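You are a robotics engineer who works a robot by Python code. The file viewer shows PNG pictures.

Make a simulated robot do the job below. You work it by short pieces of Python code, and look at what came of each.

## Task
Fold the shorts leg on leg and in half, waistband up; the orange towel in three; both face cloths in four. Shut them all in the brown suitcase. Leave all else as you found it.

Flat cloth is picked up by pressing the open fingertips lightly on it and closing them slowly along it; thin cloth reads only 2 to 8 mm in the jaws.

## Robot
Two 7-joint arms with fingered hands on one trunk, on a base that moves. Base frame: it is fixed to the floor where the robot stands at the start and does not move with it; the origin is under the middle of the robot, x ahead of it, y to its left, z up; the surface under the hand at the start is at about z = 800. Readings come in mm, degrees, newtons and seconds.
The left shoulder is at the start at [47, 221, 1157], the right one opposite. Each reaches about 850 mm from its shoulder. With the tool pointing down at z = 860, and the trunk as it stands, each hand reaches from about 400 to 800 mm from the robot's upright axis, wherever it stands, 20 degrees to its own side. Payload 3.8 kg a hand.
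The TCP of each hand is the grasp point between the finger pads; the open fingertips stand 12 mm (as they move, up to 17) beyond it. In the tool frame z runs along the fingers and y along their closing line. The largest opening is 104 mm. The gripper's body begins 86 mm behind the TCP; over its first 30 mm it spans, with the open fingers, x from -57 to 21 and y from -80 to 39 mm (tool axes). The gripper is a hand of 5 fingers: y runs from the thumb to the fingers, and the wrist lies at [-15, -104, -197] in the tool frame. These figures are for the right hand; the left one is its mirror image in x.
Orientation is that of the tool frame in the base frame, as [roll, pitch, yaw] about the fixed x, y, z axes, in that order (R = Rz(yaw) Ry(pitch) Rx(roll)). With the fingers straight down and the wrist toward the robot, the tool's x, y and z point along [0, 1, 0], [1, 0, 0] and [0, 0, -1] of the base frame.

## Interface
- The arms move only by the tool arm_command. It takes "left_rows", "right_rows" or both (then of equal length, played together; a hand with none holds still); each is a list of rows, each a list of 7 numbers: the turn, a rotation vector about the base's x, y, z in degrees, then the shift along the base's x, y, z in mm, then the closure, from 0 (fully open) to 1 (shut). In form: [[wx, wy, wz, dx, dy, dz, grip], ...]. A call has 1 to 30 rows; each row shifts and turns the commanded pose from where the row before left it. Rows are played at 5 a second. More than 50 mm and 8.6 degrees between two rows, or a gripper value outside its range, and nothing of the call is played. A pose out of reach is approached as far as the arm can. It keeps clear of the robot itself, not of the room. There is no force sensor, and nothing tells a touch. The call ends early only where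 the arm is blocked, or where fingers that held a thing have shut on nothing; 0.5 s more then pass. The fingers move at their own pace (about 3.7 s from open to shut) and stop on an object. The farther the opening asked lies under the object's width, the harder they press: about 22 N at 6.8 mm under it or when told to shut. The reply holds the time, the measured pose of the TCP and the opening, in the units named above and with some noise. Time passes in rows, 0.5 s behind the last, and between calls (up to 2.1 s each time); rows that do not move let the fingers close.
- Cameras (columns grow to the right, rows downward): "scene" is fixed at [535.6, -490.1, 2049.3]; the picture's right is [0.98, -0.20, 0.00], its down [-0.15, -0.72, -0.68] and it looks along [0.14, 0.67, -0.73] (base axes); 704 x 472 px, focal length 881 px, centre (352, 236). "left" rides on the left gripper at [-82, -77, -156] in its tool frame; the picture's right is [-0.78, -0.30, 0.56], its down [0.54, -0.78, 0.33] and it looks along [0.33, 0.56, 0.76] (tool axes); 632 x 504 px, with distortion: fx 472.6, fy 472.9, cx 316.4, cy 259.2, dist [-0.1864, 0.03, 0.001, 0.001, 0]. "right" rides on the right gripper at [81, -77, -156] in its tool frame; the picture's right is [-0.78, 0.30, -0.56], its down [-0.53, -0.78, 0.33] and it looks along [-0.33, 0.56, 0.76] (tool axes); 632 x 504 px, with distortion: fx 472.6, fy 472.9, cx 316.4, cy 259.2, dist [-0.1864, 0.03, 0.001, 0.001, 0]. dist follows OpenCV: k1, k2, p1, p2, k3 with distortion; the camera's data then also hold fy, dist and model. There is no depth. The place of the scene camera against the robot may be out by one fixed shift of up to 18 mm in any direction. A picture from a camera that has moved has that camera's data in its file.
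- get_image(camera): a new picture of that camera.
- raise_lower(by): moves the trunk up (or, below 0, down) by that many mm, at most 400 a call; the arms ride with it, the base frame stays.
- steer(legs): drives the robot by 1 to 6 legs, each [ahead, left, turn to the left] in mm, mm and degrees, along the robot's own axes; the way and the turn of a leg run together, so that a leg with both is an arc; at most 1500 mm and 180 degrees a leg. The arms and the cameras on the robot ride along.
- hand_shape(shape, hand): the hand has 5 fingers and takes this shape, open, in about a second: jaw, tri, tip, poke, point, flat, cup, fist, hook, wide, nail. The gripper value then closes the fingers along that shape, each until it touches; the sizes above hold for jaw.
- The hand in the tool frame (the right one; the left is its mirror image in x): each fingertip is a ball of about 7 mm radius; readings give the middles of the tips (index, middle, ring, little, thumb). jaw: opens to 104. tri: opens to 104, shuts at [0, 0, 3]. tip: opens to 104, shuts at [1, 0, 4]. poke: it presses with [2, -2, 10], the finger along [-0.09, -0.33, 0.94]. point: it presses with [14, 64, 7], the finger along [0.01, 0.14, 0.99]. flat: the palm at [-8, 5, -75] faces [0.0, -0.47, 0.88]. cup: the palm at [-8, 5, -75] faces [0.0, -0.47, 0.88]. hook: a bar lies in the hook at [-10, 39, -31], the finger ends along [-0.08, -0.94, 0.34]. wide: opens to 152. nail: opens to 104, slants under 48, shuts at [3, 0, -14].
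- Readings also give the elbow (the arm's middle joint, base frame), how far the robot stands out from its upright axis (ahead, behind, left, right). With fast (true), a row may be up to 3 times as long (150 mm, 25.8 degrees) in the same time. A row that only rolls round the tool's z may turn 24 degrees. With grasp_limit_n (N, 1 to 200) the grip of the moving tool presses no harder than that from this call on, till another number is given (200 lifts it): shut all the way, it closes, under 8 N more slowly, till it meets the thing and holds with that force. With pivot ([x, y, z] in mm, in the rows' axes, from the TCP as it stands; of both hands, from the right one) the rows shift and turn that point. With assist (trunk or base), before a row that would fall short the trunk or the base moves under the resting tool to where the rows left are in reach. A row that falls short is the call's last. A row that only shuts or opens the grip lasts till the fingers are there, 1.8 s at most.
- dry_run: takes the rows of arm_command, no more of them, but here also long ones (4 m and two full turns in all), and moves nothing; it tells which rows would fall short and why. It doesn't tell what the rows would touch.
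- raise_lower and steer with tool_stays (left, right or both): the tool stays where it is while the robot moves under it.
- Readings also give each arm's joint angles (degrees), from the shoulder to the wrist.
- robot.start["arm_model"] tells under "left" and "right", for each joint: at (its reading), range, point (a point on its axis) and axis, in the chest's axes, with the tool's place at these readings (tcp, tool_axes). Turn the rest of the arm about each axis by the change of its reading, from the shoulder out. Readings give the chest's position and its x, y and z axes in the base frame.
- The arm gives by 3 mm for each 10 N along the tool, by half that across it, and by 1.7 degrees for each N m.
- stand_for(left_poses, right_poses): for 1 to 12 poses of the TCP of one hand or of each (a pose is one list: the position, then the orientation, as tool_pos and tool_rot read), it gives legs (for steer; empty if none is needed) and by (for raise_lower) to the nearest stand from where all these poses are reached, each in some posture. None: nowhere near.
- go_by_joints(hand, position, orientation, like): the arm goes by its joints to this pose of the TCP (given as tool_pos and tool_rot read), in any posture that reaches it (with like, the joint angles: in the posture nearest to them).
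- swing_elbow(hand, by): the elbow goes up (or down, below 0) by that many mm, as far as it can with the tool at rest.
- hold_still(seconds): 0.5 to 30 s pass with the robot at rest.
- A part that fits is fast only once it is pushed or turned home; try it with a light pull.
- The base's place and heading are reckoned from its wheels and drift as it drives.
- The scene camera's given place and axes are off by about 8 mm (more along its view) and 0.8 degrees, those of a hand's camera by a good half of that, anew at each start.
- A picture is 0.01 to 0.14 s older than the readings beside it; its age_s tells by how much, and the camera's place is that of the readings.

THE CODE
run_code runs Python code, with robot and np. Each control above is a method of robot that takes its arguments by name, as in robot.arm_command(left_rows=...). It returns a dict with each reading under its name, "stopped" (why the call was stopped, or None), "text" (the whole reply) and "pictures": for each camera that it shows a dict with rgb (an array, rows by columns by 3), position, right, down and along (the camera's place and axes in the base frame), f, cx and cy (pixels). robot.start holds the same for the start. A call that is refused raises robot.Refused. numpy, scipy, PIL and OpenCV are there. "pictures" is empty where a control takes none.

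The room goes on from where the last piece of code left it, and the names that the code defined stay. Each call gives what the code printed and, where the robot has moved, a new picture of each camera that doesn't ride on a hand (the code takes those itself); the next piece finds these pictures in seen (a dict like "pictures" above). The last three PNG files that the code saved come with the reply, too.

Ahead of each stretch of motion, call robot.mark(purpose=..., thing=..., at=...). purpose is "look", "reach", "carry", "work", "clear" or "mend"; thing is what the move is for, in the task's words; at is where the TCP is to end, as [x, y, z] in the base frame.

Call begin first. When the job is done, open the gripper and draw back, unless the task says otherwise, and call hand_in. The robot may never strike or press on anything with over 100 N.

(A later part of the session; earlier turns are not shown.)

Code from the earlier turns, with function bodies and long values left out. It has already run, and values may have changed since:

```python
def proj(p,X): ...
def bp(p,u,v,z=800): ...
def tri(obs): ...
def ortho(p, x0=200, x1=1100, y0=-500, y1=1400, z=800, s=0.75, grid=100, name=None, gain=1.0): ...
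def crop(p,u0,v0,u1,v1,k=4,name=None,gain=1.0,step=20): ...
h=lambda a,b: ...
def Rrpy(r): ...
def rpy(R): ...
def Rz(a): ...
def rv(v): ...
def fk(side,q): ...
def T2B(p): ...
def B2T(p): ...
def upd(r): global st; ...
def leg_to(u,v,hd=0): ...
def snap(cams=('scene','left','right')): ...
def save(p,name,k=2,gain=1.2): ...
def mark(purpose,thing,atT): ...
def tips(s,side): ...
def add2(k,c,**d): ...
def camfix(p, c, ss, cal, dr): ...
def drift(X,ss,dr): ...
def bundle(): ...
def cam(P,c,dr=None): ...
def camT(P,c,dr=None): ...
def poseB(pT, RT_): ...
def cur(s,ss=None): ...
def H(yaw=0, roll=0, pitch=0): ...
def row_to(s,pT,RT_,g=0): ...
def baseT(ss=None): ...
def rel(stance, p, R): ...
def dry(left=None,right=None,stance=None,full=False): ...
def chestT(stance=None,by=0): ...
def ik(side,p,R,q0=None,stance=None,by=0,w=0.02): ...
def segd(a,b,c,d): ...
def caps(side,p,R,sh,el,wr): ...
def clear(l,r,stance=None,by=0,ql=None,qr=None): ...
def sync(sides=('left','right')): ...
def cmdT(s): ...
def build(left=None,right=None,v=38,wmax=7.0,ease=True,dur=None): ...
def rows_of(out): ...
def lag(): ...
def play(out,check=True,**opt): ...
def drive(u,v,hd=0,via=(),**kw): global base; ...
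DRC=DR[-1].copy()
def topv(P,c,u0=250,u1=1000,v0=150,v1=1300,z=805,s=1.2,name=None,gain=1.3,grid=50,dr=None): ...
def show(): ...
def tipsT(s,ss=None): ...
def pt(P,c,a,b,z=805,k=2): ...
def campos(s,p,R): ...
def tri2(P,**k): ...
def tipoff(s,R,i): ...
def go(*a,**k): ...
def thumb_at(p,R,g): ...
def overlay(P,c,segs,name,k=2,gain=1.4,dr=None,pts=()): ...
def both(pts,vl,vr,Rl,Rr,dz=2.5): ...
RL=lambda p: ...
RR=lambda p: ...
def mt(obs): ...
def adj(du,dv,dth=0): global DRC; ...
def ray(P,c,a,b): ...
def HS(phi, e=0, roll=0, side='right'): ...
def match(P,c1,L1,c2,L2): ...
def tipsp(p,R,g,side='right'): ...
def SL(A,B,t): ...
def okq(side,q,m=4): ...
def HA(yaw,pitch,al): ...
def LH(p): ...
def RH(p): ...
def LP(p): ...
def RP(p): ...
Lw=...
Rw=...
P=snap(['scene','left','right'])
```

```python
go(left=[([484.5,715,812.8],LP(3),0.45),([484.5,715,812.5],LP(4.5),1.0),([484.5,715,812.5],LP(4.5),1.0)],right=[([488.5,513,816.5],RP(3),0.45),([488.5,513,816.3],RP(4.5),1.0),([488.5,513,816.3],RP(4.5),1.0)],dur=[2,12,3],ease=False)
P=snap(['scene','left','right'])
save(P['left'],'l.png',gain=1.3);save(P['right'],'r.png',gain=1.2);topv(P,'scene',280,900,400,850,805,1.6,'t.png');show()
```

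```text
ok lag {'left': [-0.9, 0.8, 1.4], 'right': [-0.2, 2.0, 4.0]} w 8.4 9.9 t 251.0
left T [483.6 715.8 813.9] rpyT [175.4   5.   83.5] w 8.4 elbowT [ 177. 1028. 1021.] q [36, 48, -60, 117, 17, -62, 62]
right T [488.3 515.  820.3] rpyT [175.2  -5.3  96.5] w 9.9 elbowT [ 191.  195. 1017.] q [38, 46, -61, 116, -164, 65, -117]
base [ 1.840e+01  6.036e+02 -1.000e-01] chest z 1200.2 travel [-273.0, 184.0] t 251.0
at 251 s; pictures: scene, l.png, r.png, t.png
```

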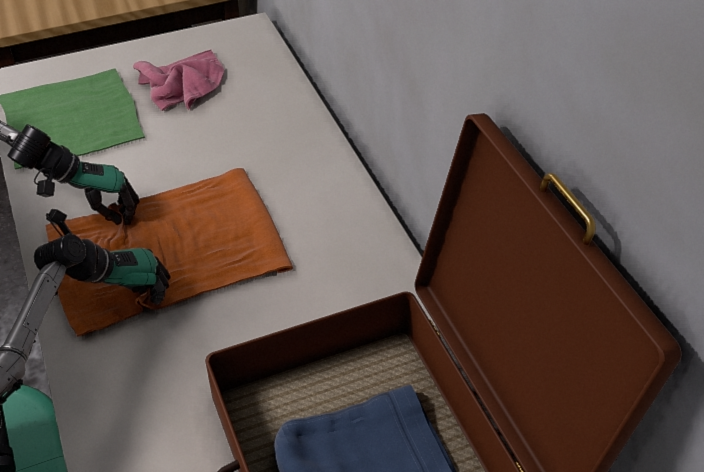

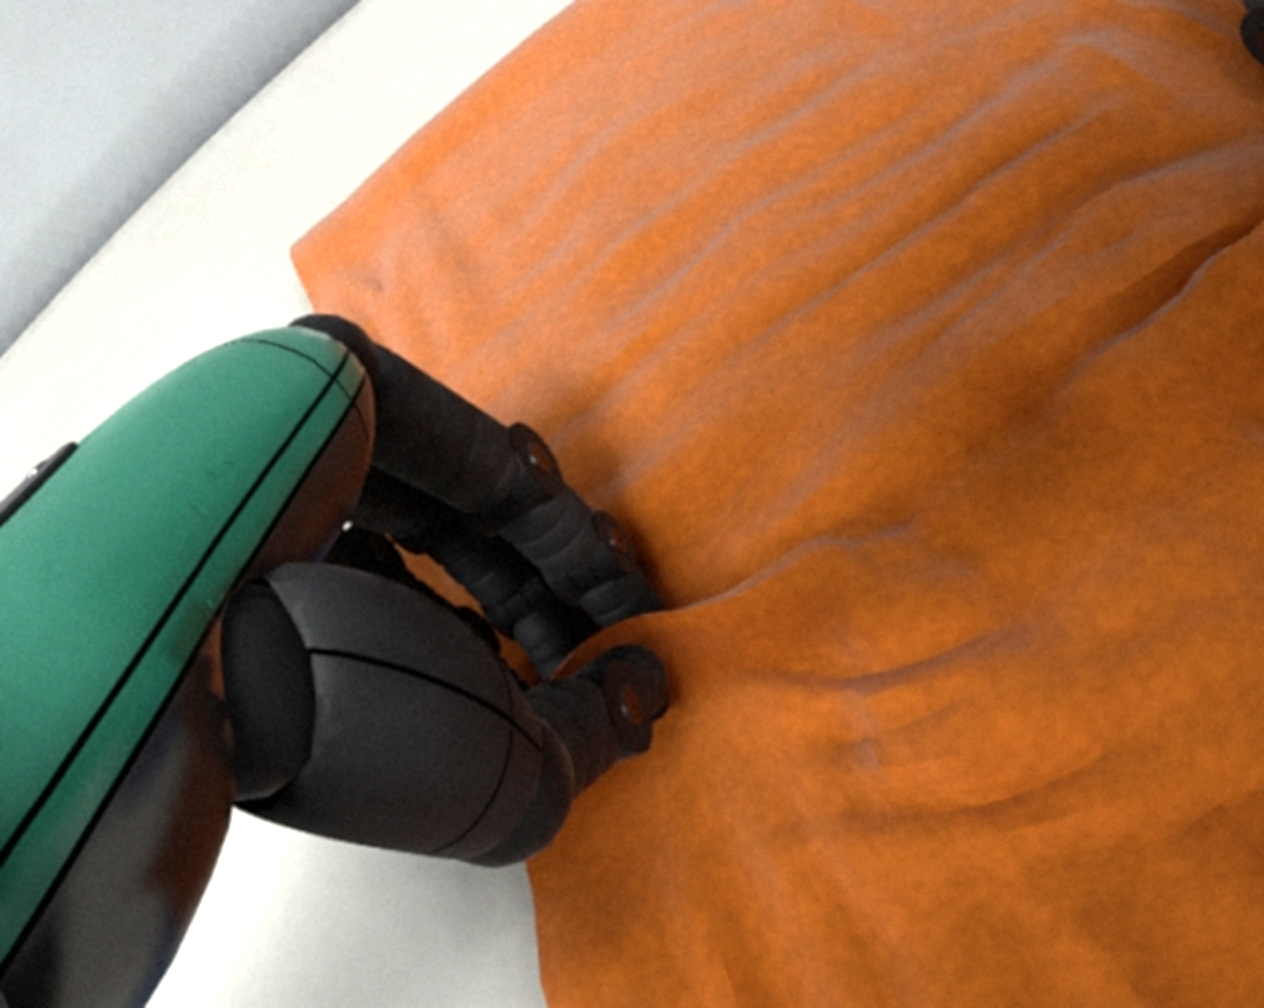

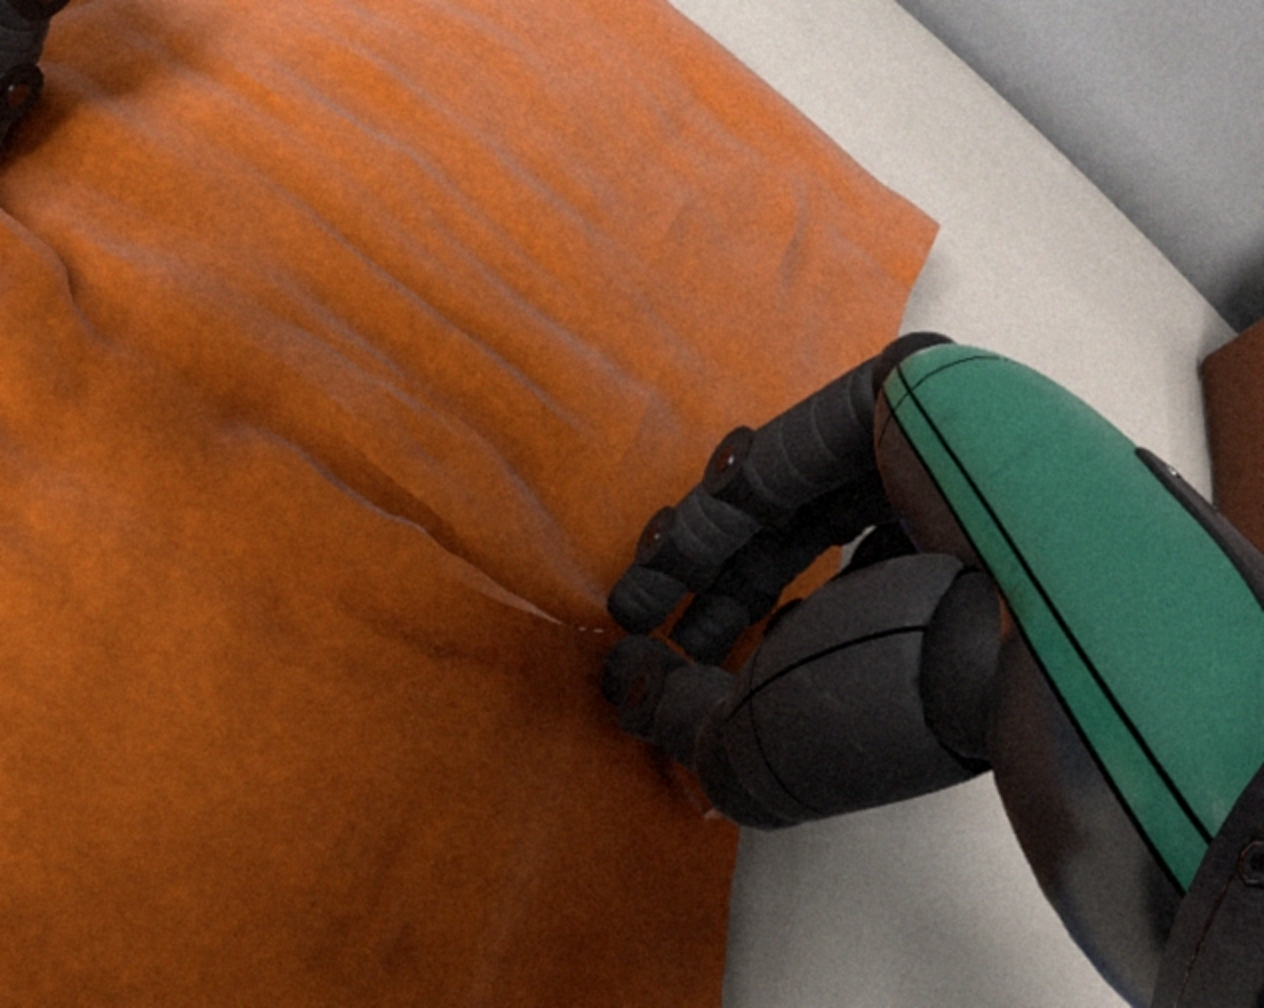

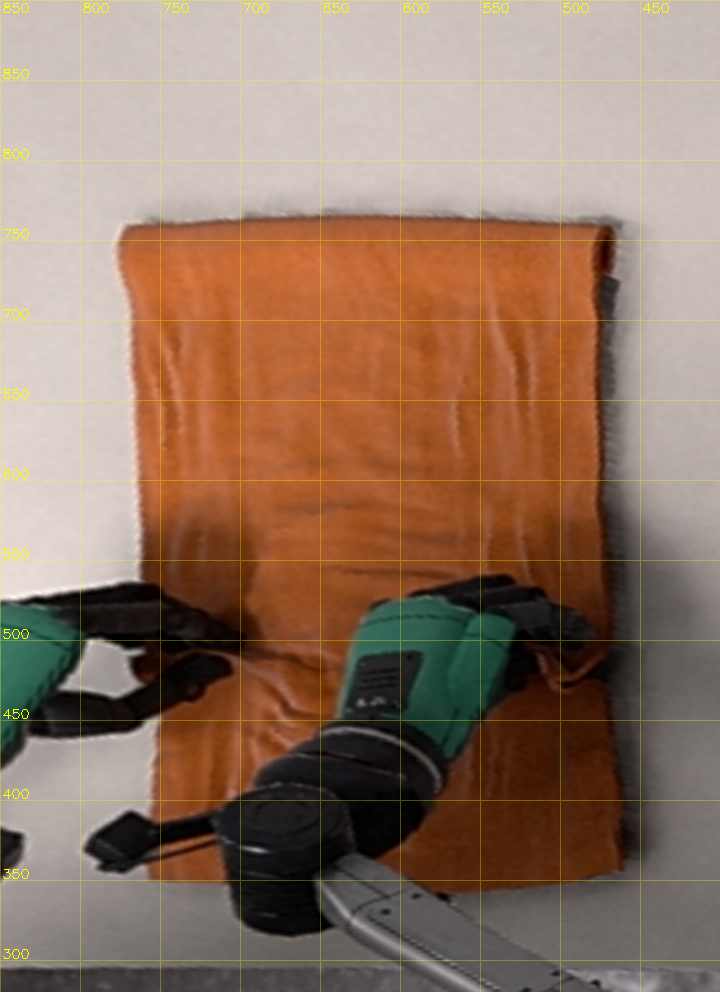

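```python
mark('work','orange towel',[640,715,1270])
go(left=[([486,715,835],LP(5),1),([500,716,900],LP(9),1)],right=[([489,513,838],RP(5),1),([502,512,902],RP(9),1)],v=[12,22])
P=snap(['scene','left','right'])
save(P['left'],'l.png',gain=1.3);save(P['right'],'r.png',gain=1.2);crop(P['scene'],20,130,320,360,4,'c.png',1.5);show()
```

```text
ok lag {'left': [-1.3, 1.6, 1.0], 'right': [-0.6, 1.5, 0.9]} w 6.8 7.2 t 252.9
left T [498.7 717.6 901. ] rpyT [170.9   5.   83.3] w 6.8 elbowT [ 189. 1038. 1045.] q [42, 51, -55, 125, 22, -69, 61]
right T [501.4 513.5 902.9] rpyT [171.   -4.8  96.8] w 7.2 elbowT [ 204.  187. 1040.] q [44, 48, -57, 124, -159, 71, -118]
base [ 1.840e+01  6.036e+02 -1.000e-01] chest z 1201.7 travel [-273.0, 184.0] t 252.9
at 253 s; pictures: scene, l.png, r.png, c.png
```

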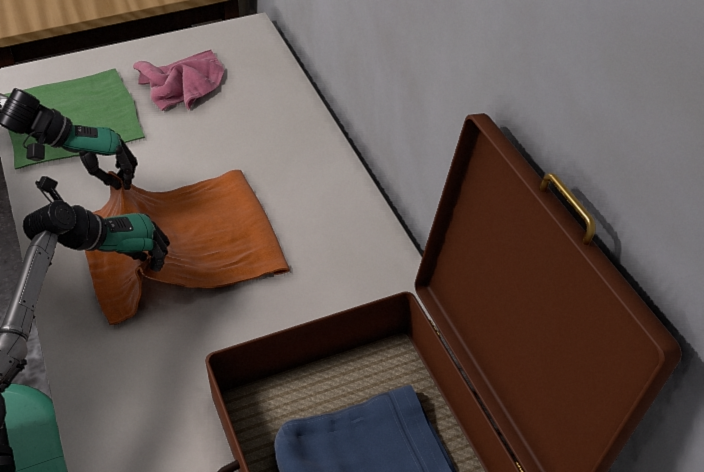

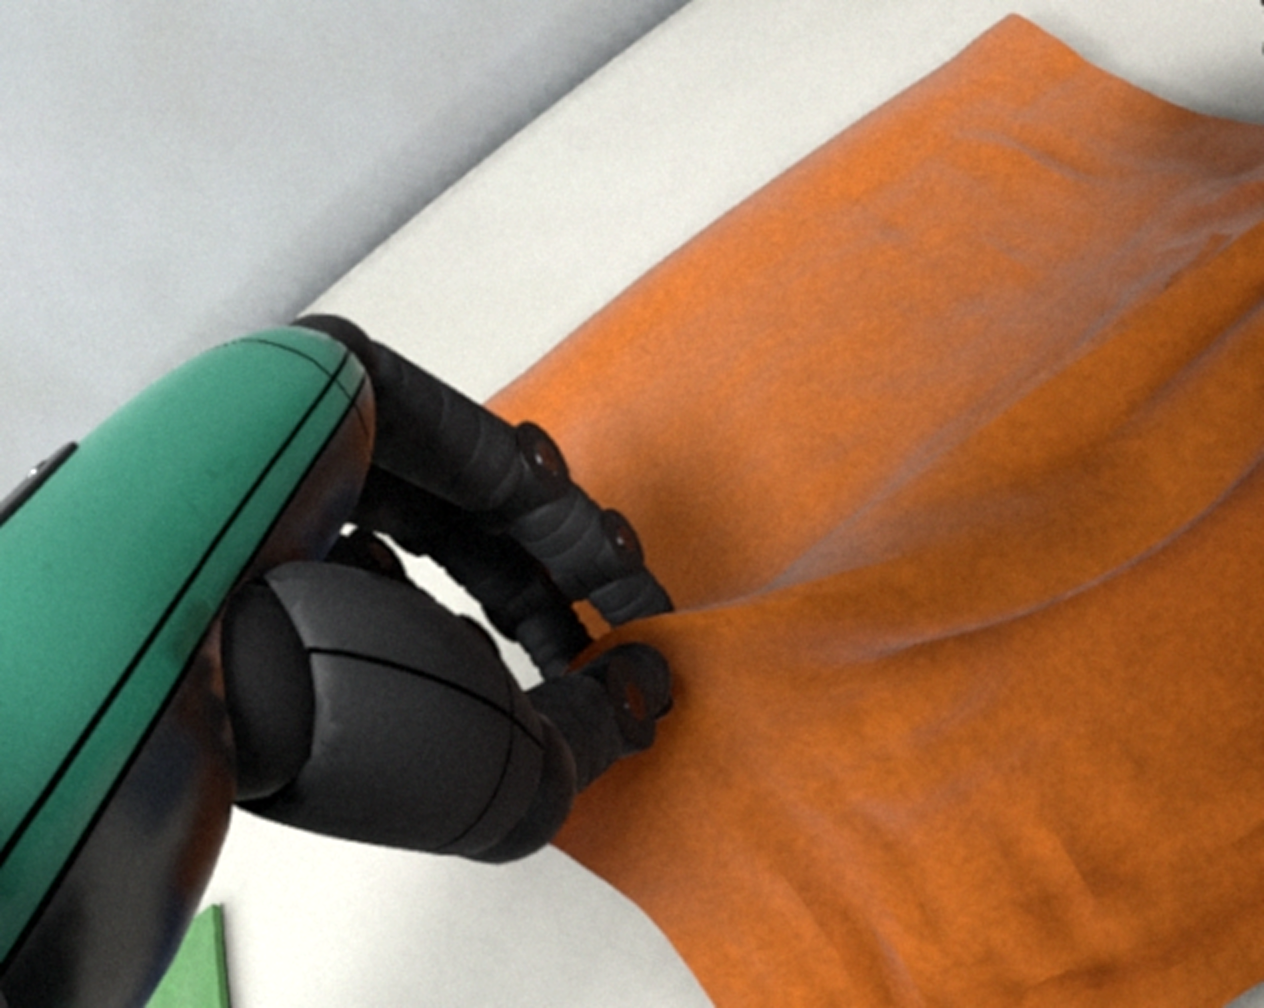

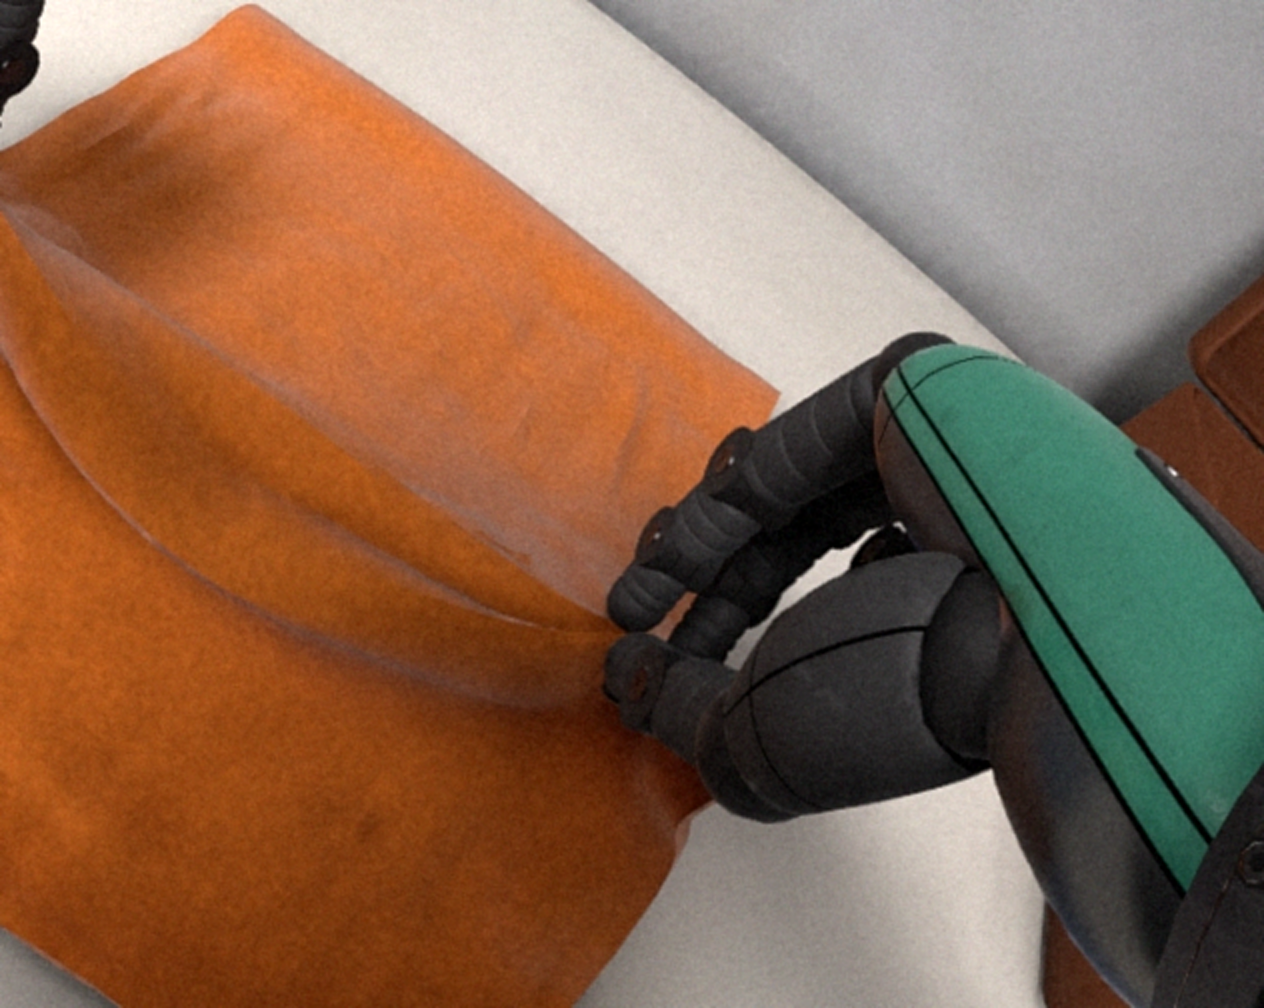

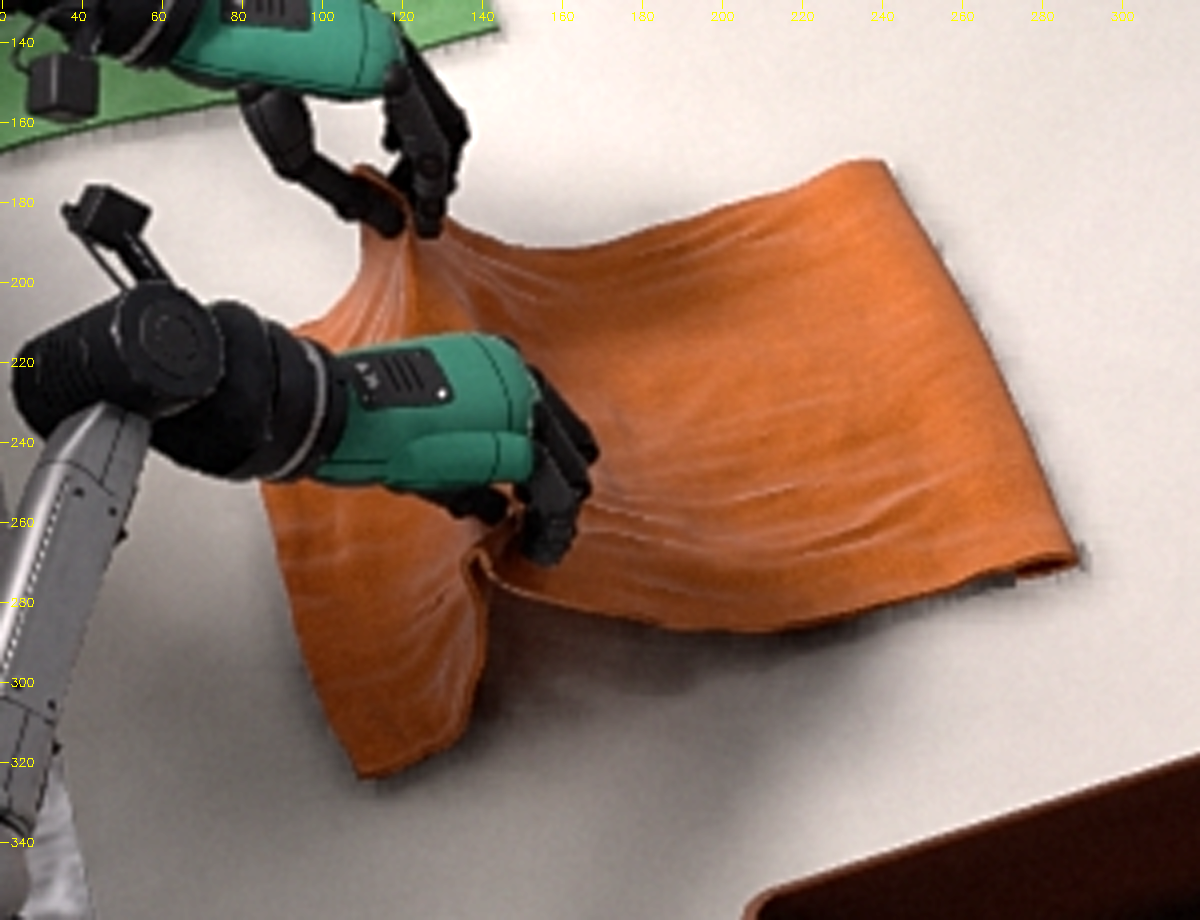

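```python
W_=[(570,1040,18),(660,1190,28),(680,1275,33)]
Lw=[([u_,717,z_],LP(p_),1) for u_,z_,p_ in W_];Rw=[([u_+1,511,z_+1],RP(p_),1) for u_,z_,p_ in W_]
print(dry(left=Lw,right=Rw))
go(left=Lw,right=Rw,v=28)
```

```text
every row is in reach
ok lag {'left': [-0.8, 1.1, 0.2], 'right': [-0.8, 1.4, 0.7]} w 6.5 7.2 t 256.5
at 257 s; pictures: scene
```

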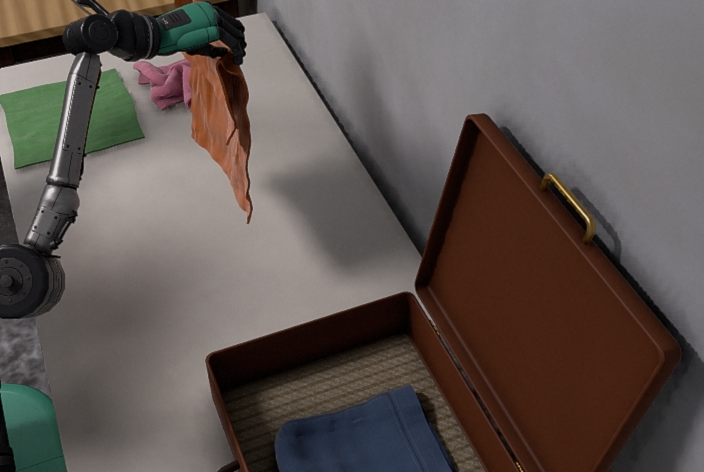

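```python
P=snap(['scene','left','right'])
save(P['left'],'l.png',gain=1.3);save(P['right'],'r.png',gain=1.2);crop(P['scene'],120,0,340,260,4,'c.png',1.5);show()
```

```text
left T [ 679.2  718.1 1275.2] rpyT [147.1   4.4  81.4] w 6.5 elbowT [ 318.  955. 1171.] q [84, 30, -43, 92, 37, -73, 37]
right T [ 680.2  512.4 1276.7] rpyT [146.7  -4.3  98.9] w 7.2 elbowT [ 324.  266. 1175.] q [86, 28, -45, 91, -144, 73, -141]
base [ 1.840e+01  6.036e+02 -1.000e-01] chest z 1201.5 travel [-273.0, 184.0] t 256.5
at 257 s; pictures: l.png, r.png, c.png
```

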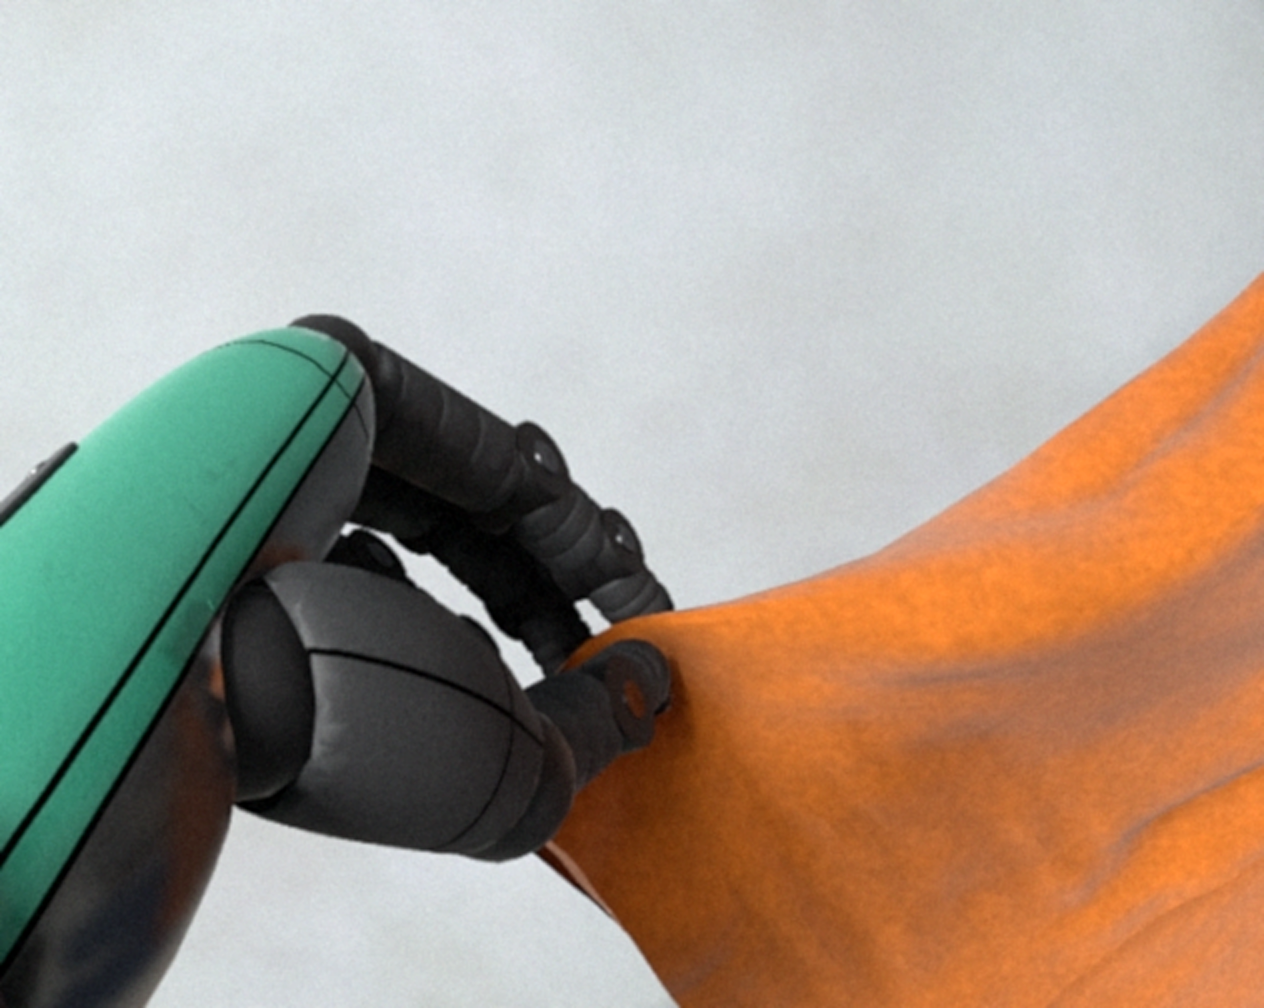

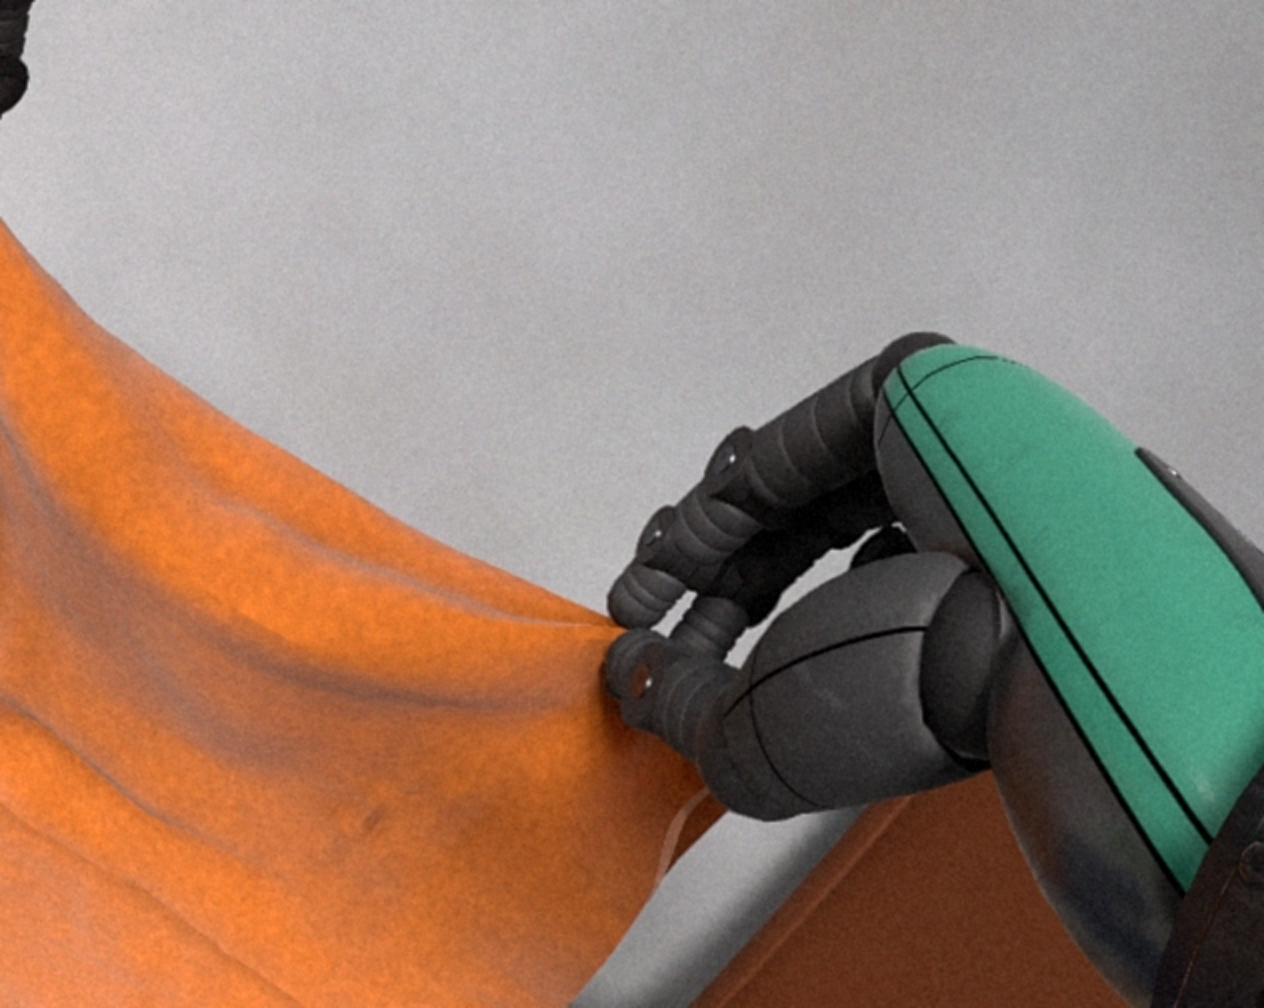

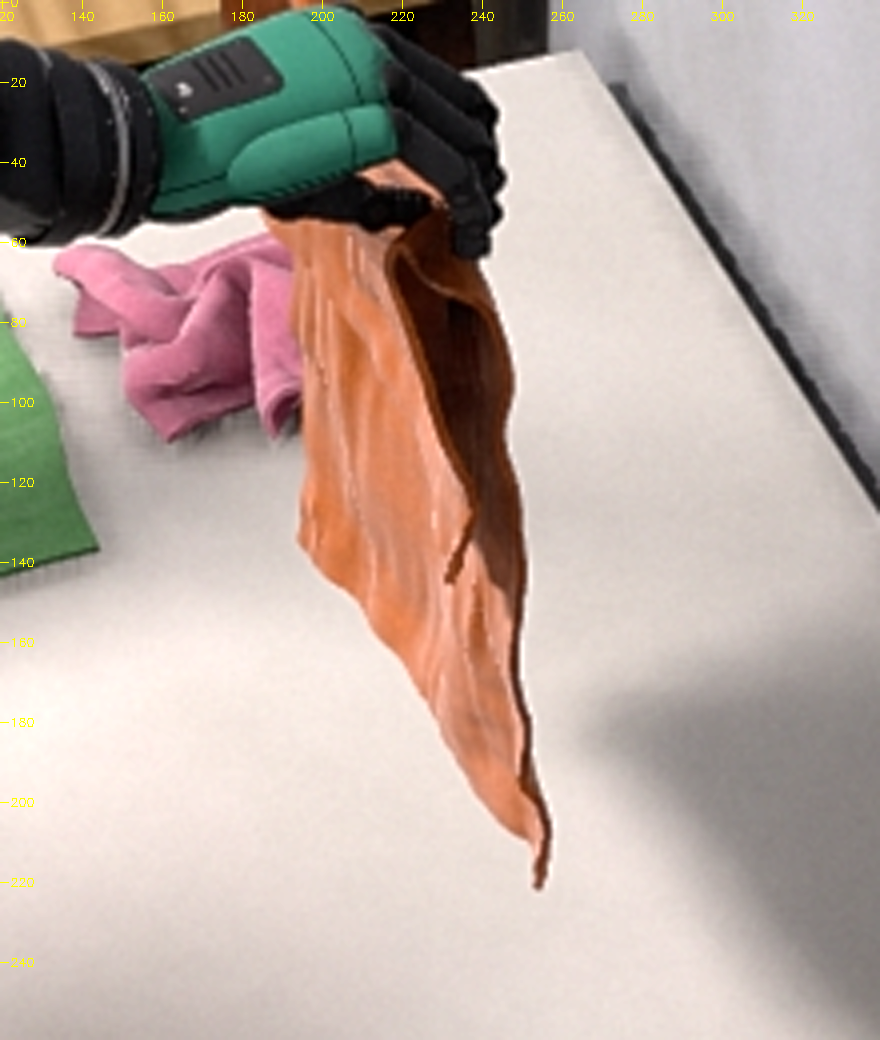

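```python
def onv(P,c,a,b,v):
    q=camT(P,c);d=ray(q,a,b);t=(v-q['position'][1])/d[1];return (q['position']+t*d).round(1)
for nm,a,b,v_ in [('short R',232,145,474),('long R',254,222,474),('long L',194,135,760),('apex R',218,62,474)]:
    print(nm,onv(P,'scene',a,b,v_))
topv(P,'scene',480,950,-220,320,830,1.8,'t.png')
for stn in [(24,5,0),(24,-30,0)]:
  print(stn)
  W_=[(660,1215,33),(650,1165,33),(730,1085,30),(820,1005,28),(810,990,28),(720,930,26),(650,875,22)]
  print(dry(left=[([u_,108,z_],LP(p_),1) for u_,z_,p_ in W_],right=[([u_,-98,z_],RP(p_),1) for u_,z_,p_ in W_],stance=stn))
```

```text
short R [ 671.2  474.  1129.1]
long R [694.8 474.  946.4]
long L [665.9 760.  931.3]
apex R [ 664.2  474.  1288.7]
(24, 5, 0)
right hand would fall short: row 7 (row 7: joint 5 at its end (1 is at the shoulder); short by 44.0 mm and 2.0 degrees; another posture of the arm reaches the last pose; with assist the robot looks for a place from which the rows are in reach)
(24, -30, 0)
right hand would fall short: row 7 (row 7: joint 5 at its end (1 is at the shoulder); short by 37.0 mm and 1.0 degrees; another posture of the arm reaches the last pose; with assist the robot looks for a place from which the rows are in reach)
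at 260 s; pictures: scene, t.png
```

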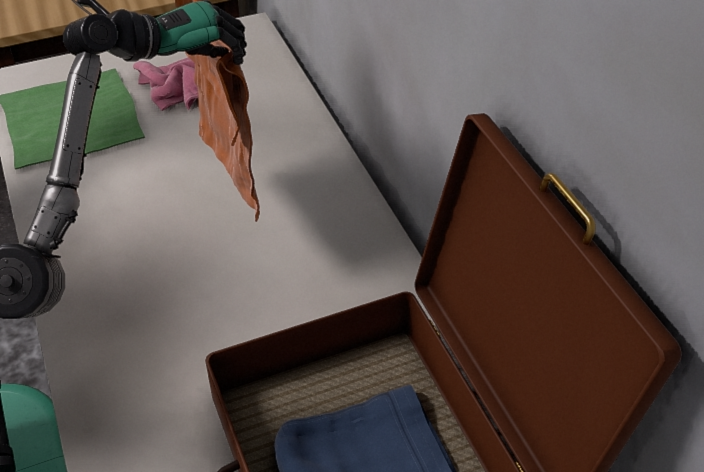

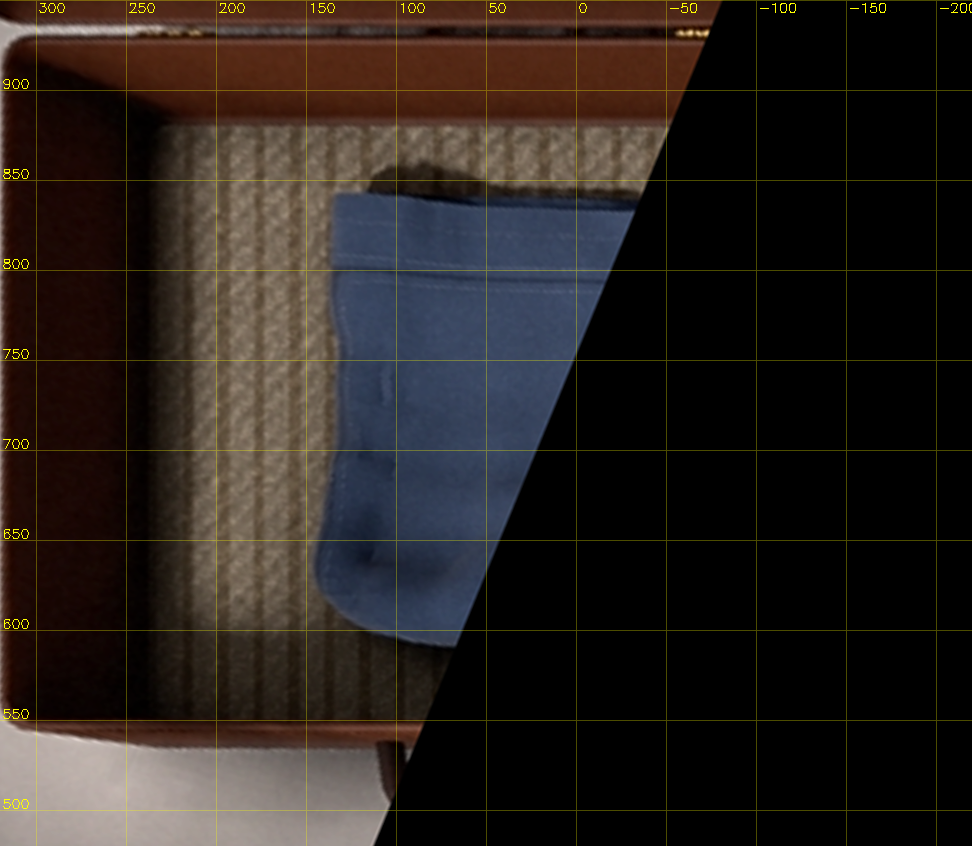

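```python
S=831
W_=[(612,S+372,30),(645,S+335,30),(720,S+268,28),(792,S+197,27),(812,S+173,26),(808,S+158,26),(790,S+146,25),(720,S+87,23),(652,S+40,22)]
for stn in [(24,5,0),(24,50,0),(24,90,0)]:
  for al in (5,12):
    print(stn,al,dry(left=[([u_,105,z_],LP(p_),1) for u_,z_,p_ in W_],right=[([u_,-101,z_],HA(6,p_,al),1) for u_,z_,p_ in W_],stance=stn)[:170])
```

```text
(24, 5, 0) 5 right hand would fall short: row 9 (row 9: joint 5 at its end (1 is at the shoulder); short by 26.0 mm and 0.0 degrees; another posture of the arm reaches the last pose; 
(24, 5, 0) 12 every row is in reach
(24, 50, 0) 5 right hand would fall short: row 9 (row 9: joint 5 at its end (1 is at the shoulder); short by 4.0 mm and 0.0 degrees; another posture of the arm reaches the last pose; w
(24, 50, 0) 12 every row is in reach
(24, 90, 0) 5 every row is in reach
(24, 90, 0) 12 every row is in reach
at 260 s; pictures: scene
```

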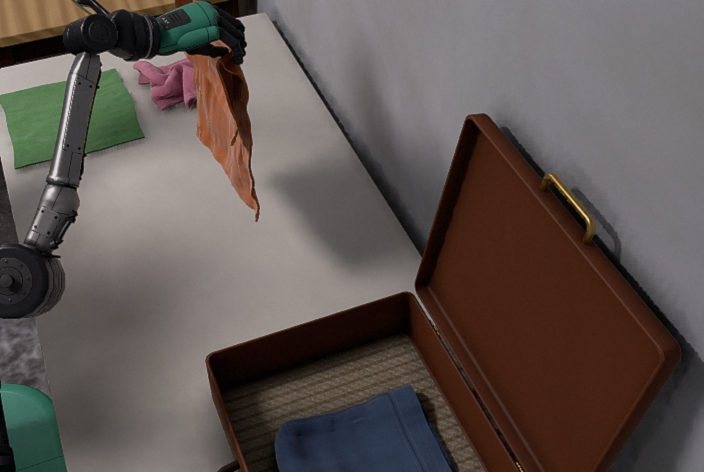

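```python
mark('carry','orange towel',[686,165,1275])
r=drive(24,50,0);print(r['stopped']);show()
P=snap(['scene','left','right'])
save(P['scene'],'s.png'); print(DRC)
p,R=cur('right');p2,R2=cur('left')
overlay(P,'scene',[],'s.png',pts=list(tipsT('right'))+list(tipsT('left')));
```

```text
legs [[5.8, -553.6, 0.1]] base [22.6 54.8  0.6] t 263.9
None
left T [ 680.8  170.7 1275.1] rpyT [146.9   4.1  81.7] w 6.5 elbowT [ 317.  405. 1171.] q [84, 30, -43, 92, 36, -73, 37]
right T [ 683.5  -35.6 1276.9] rpyT [146.9  -4.1  99.3] w 7.2 elbowT [ 329. -284. 1177.] q [86, 28, -45, 91, -144, 74, -141]
base [22.6 54.8  0.6] chest z 1201.8 travel [-273.0, 183.0] t 263.9
[-15.69077701   3.56768334   0.24861914]
at 264 s; pictures: scene, s.png
```

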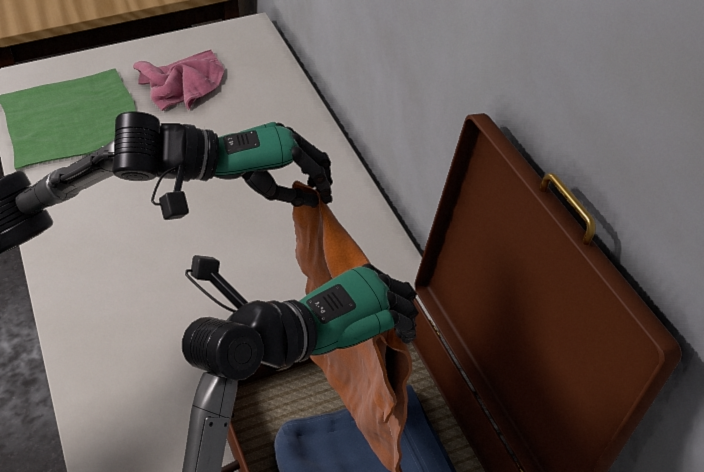

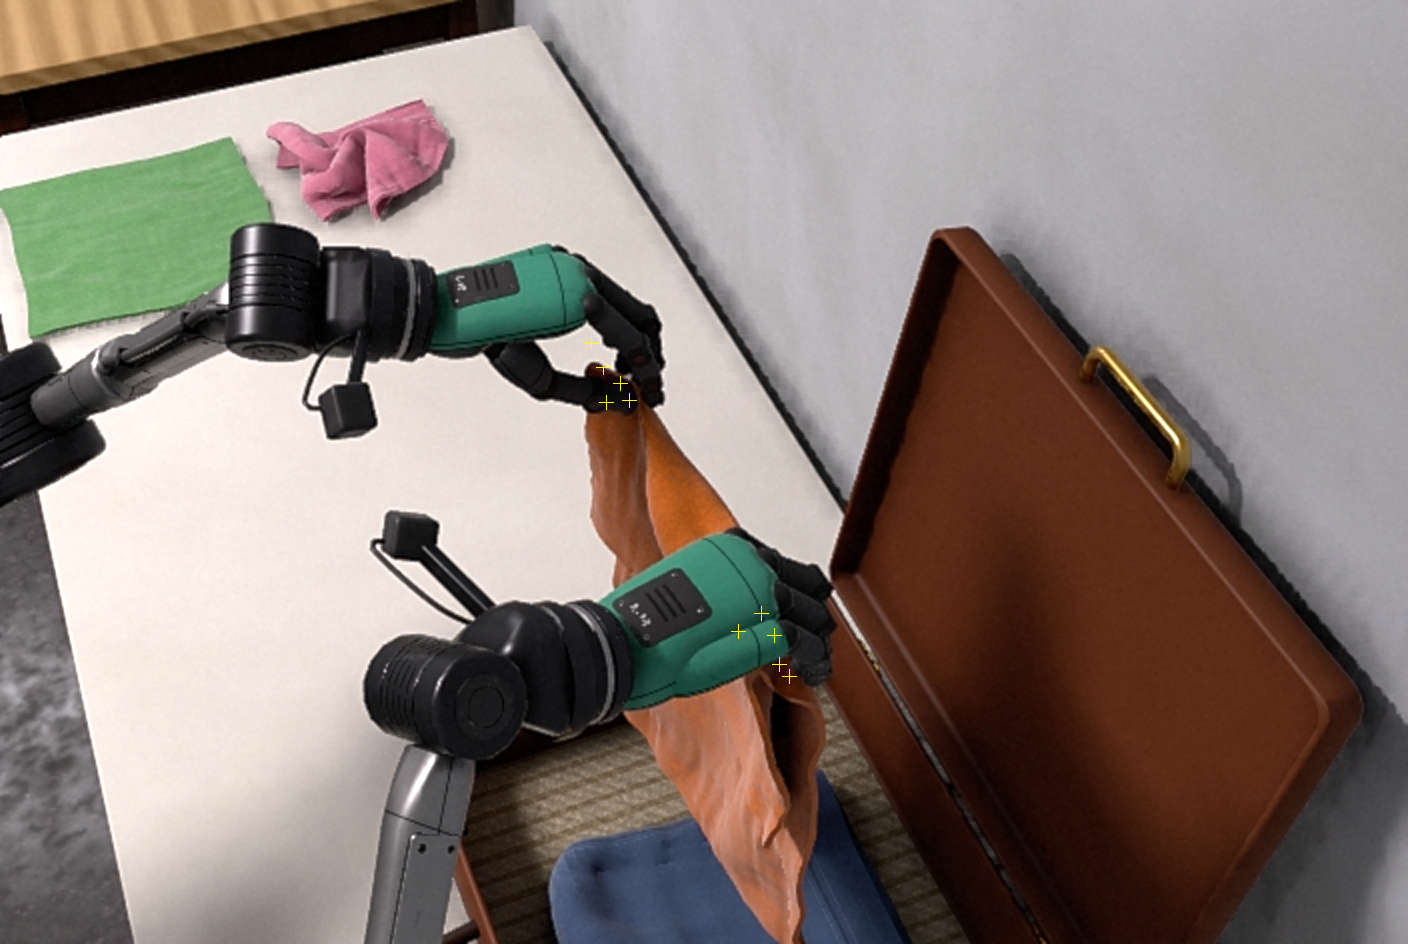

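```python
tl,tr=tipsT('left'),tipsT('right')
for X,(a,b) in [(tl[0],(650,395)),(tl[4],(625,403)),(tr[3],(816,673)),(campos('left',*cur('left')),(352,405)),(campos('right',*cur('right')),(414,533))]:
    print((pt(P,'scene',a,b,X[2])-X).round(1))
crop(P['scene'],280,160,350,220,12,'c.png',2.5);save(P['left'],'l.png');save(P['right'],'r.png')
```

```text
[13.6 -0.9 -0. ]
[10.7 -5.4  0. ]
[14.3 -3.7  0. ]
[-2.4  8.6  0. ]
[0.3 6.7 0. ]
at 264 s; pictures: c.png, l.png, r.png
```

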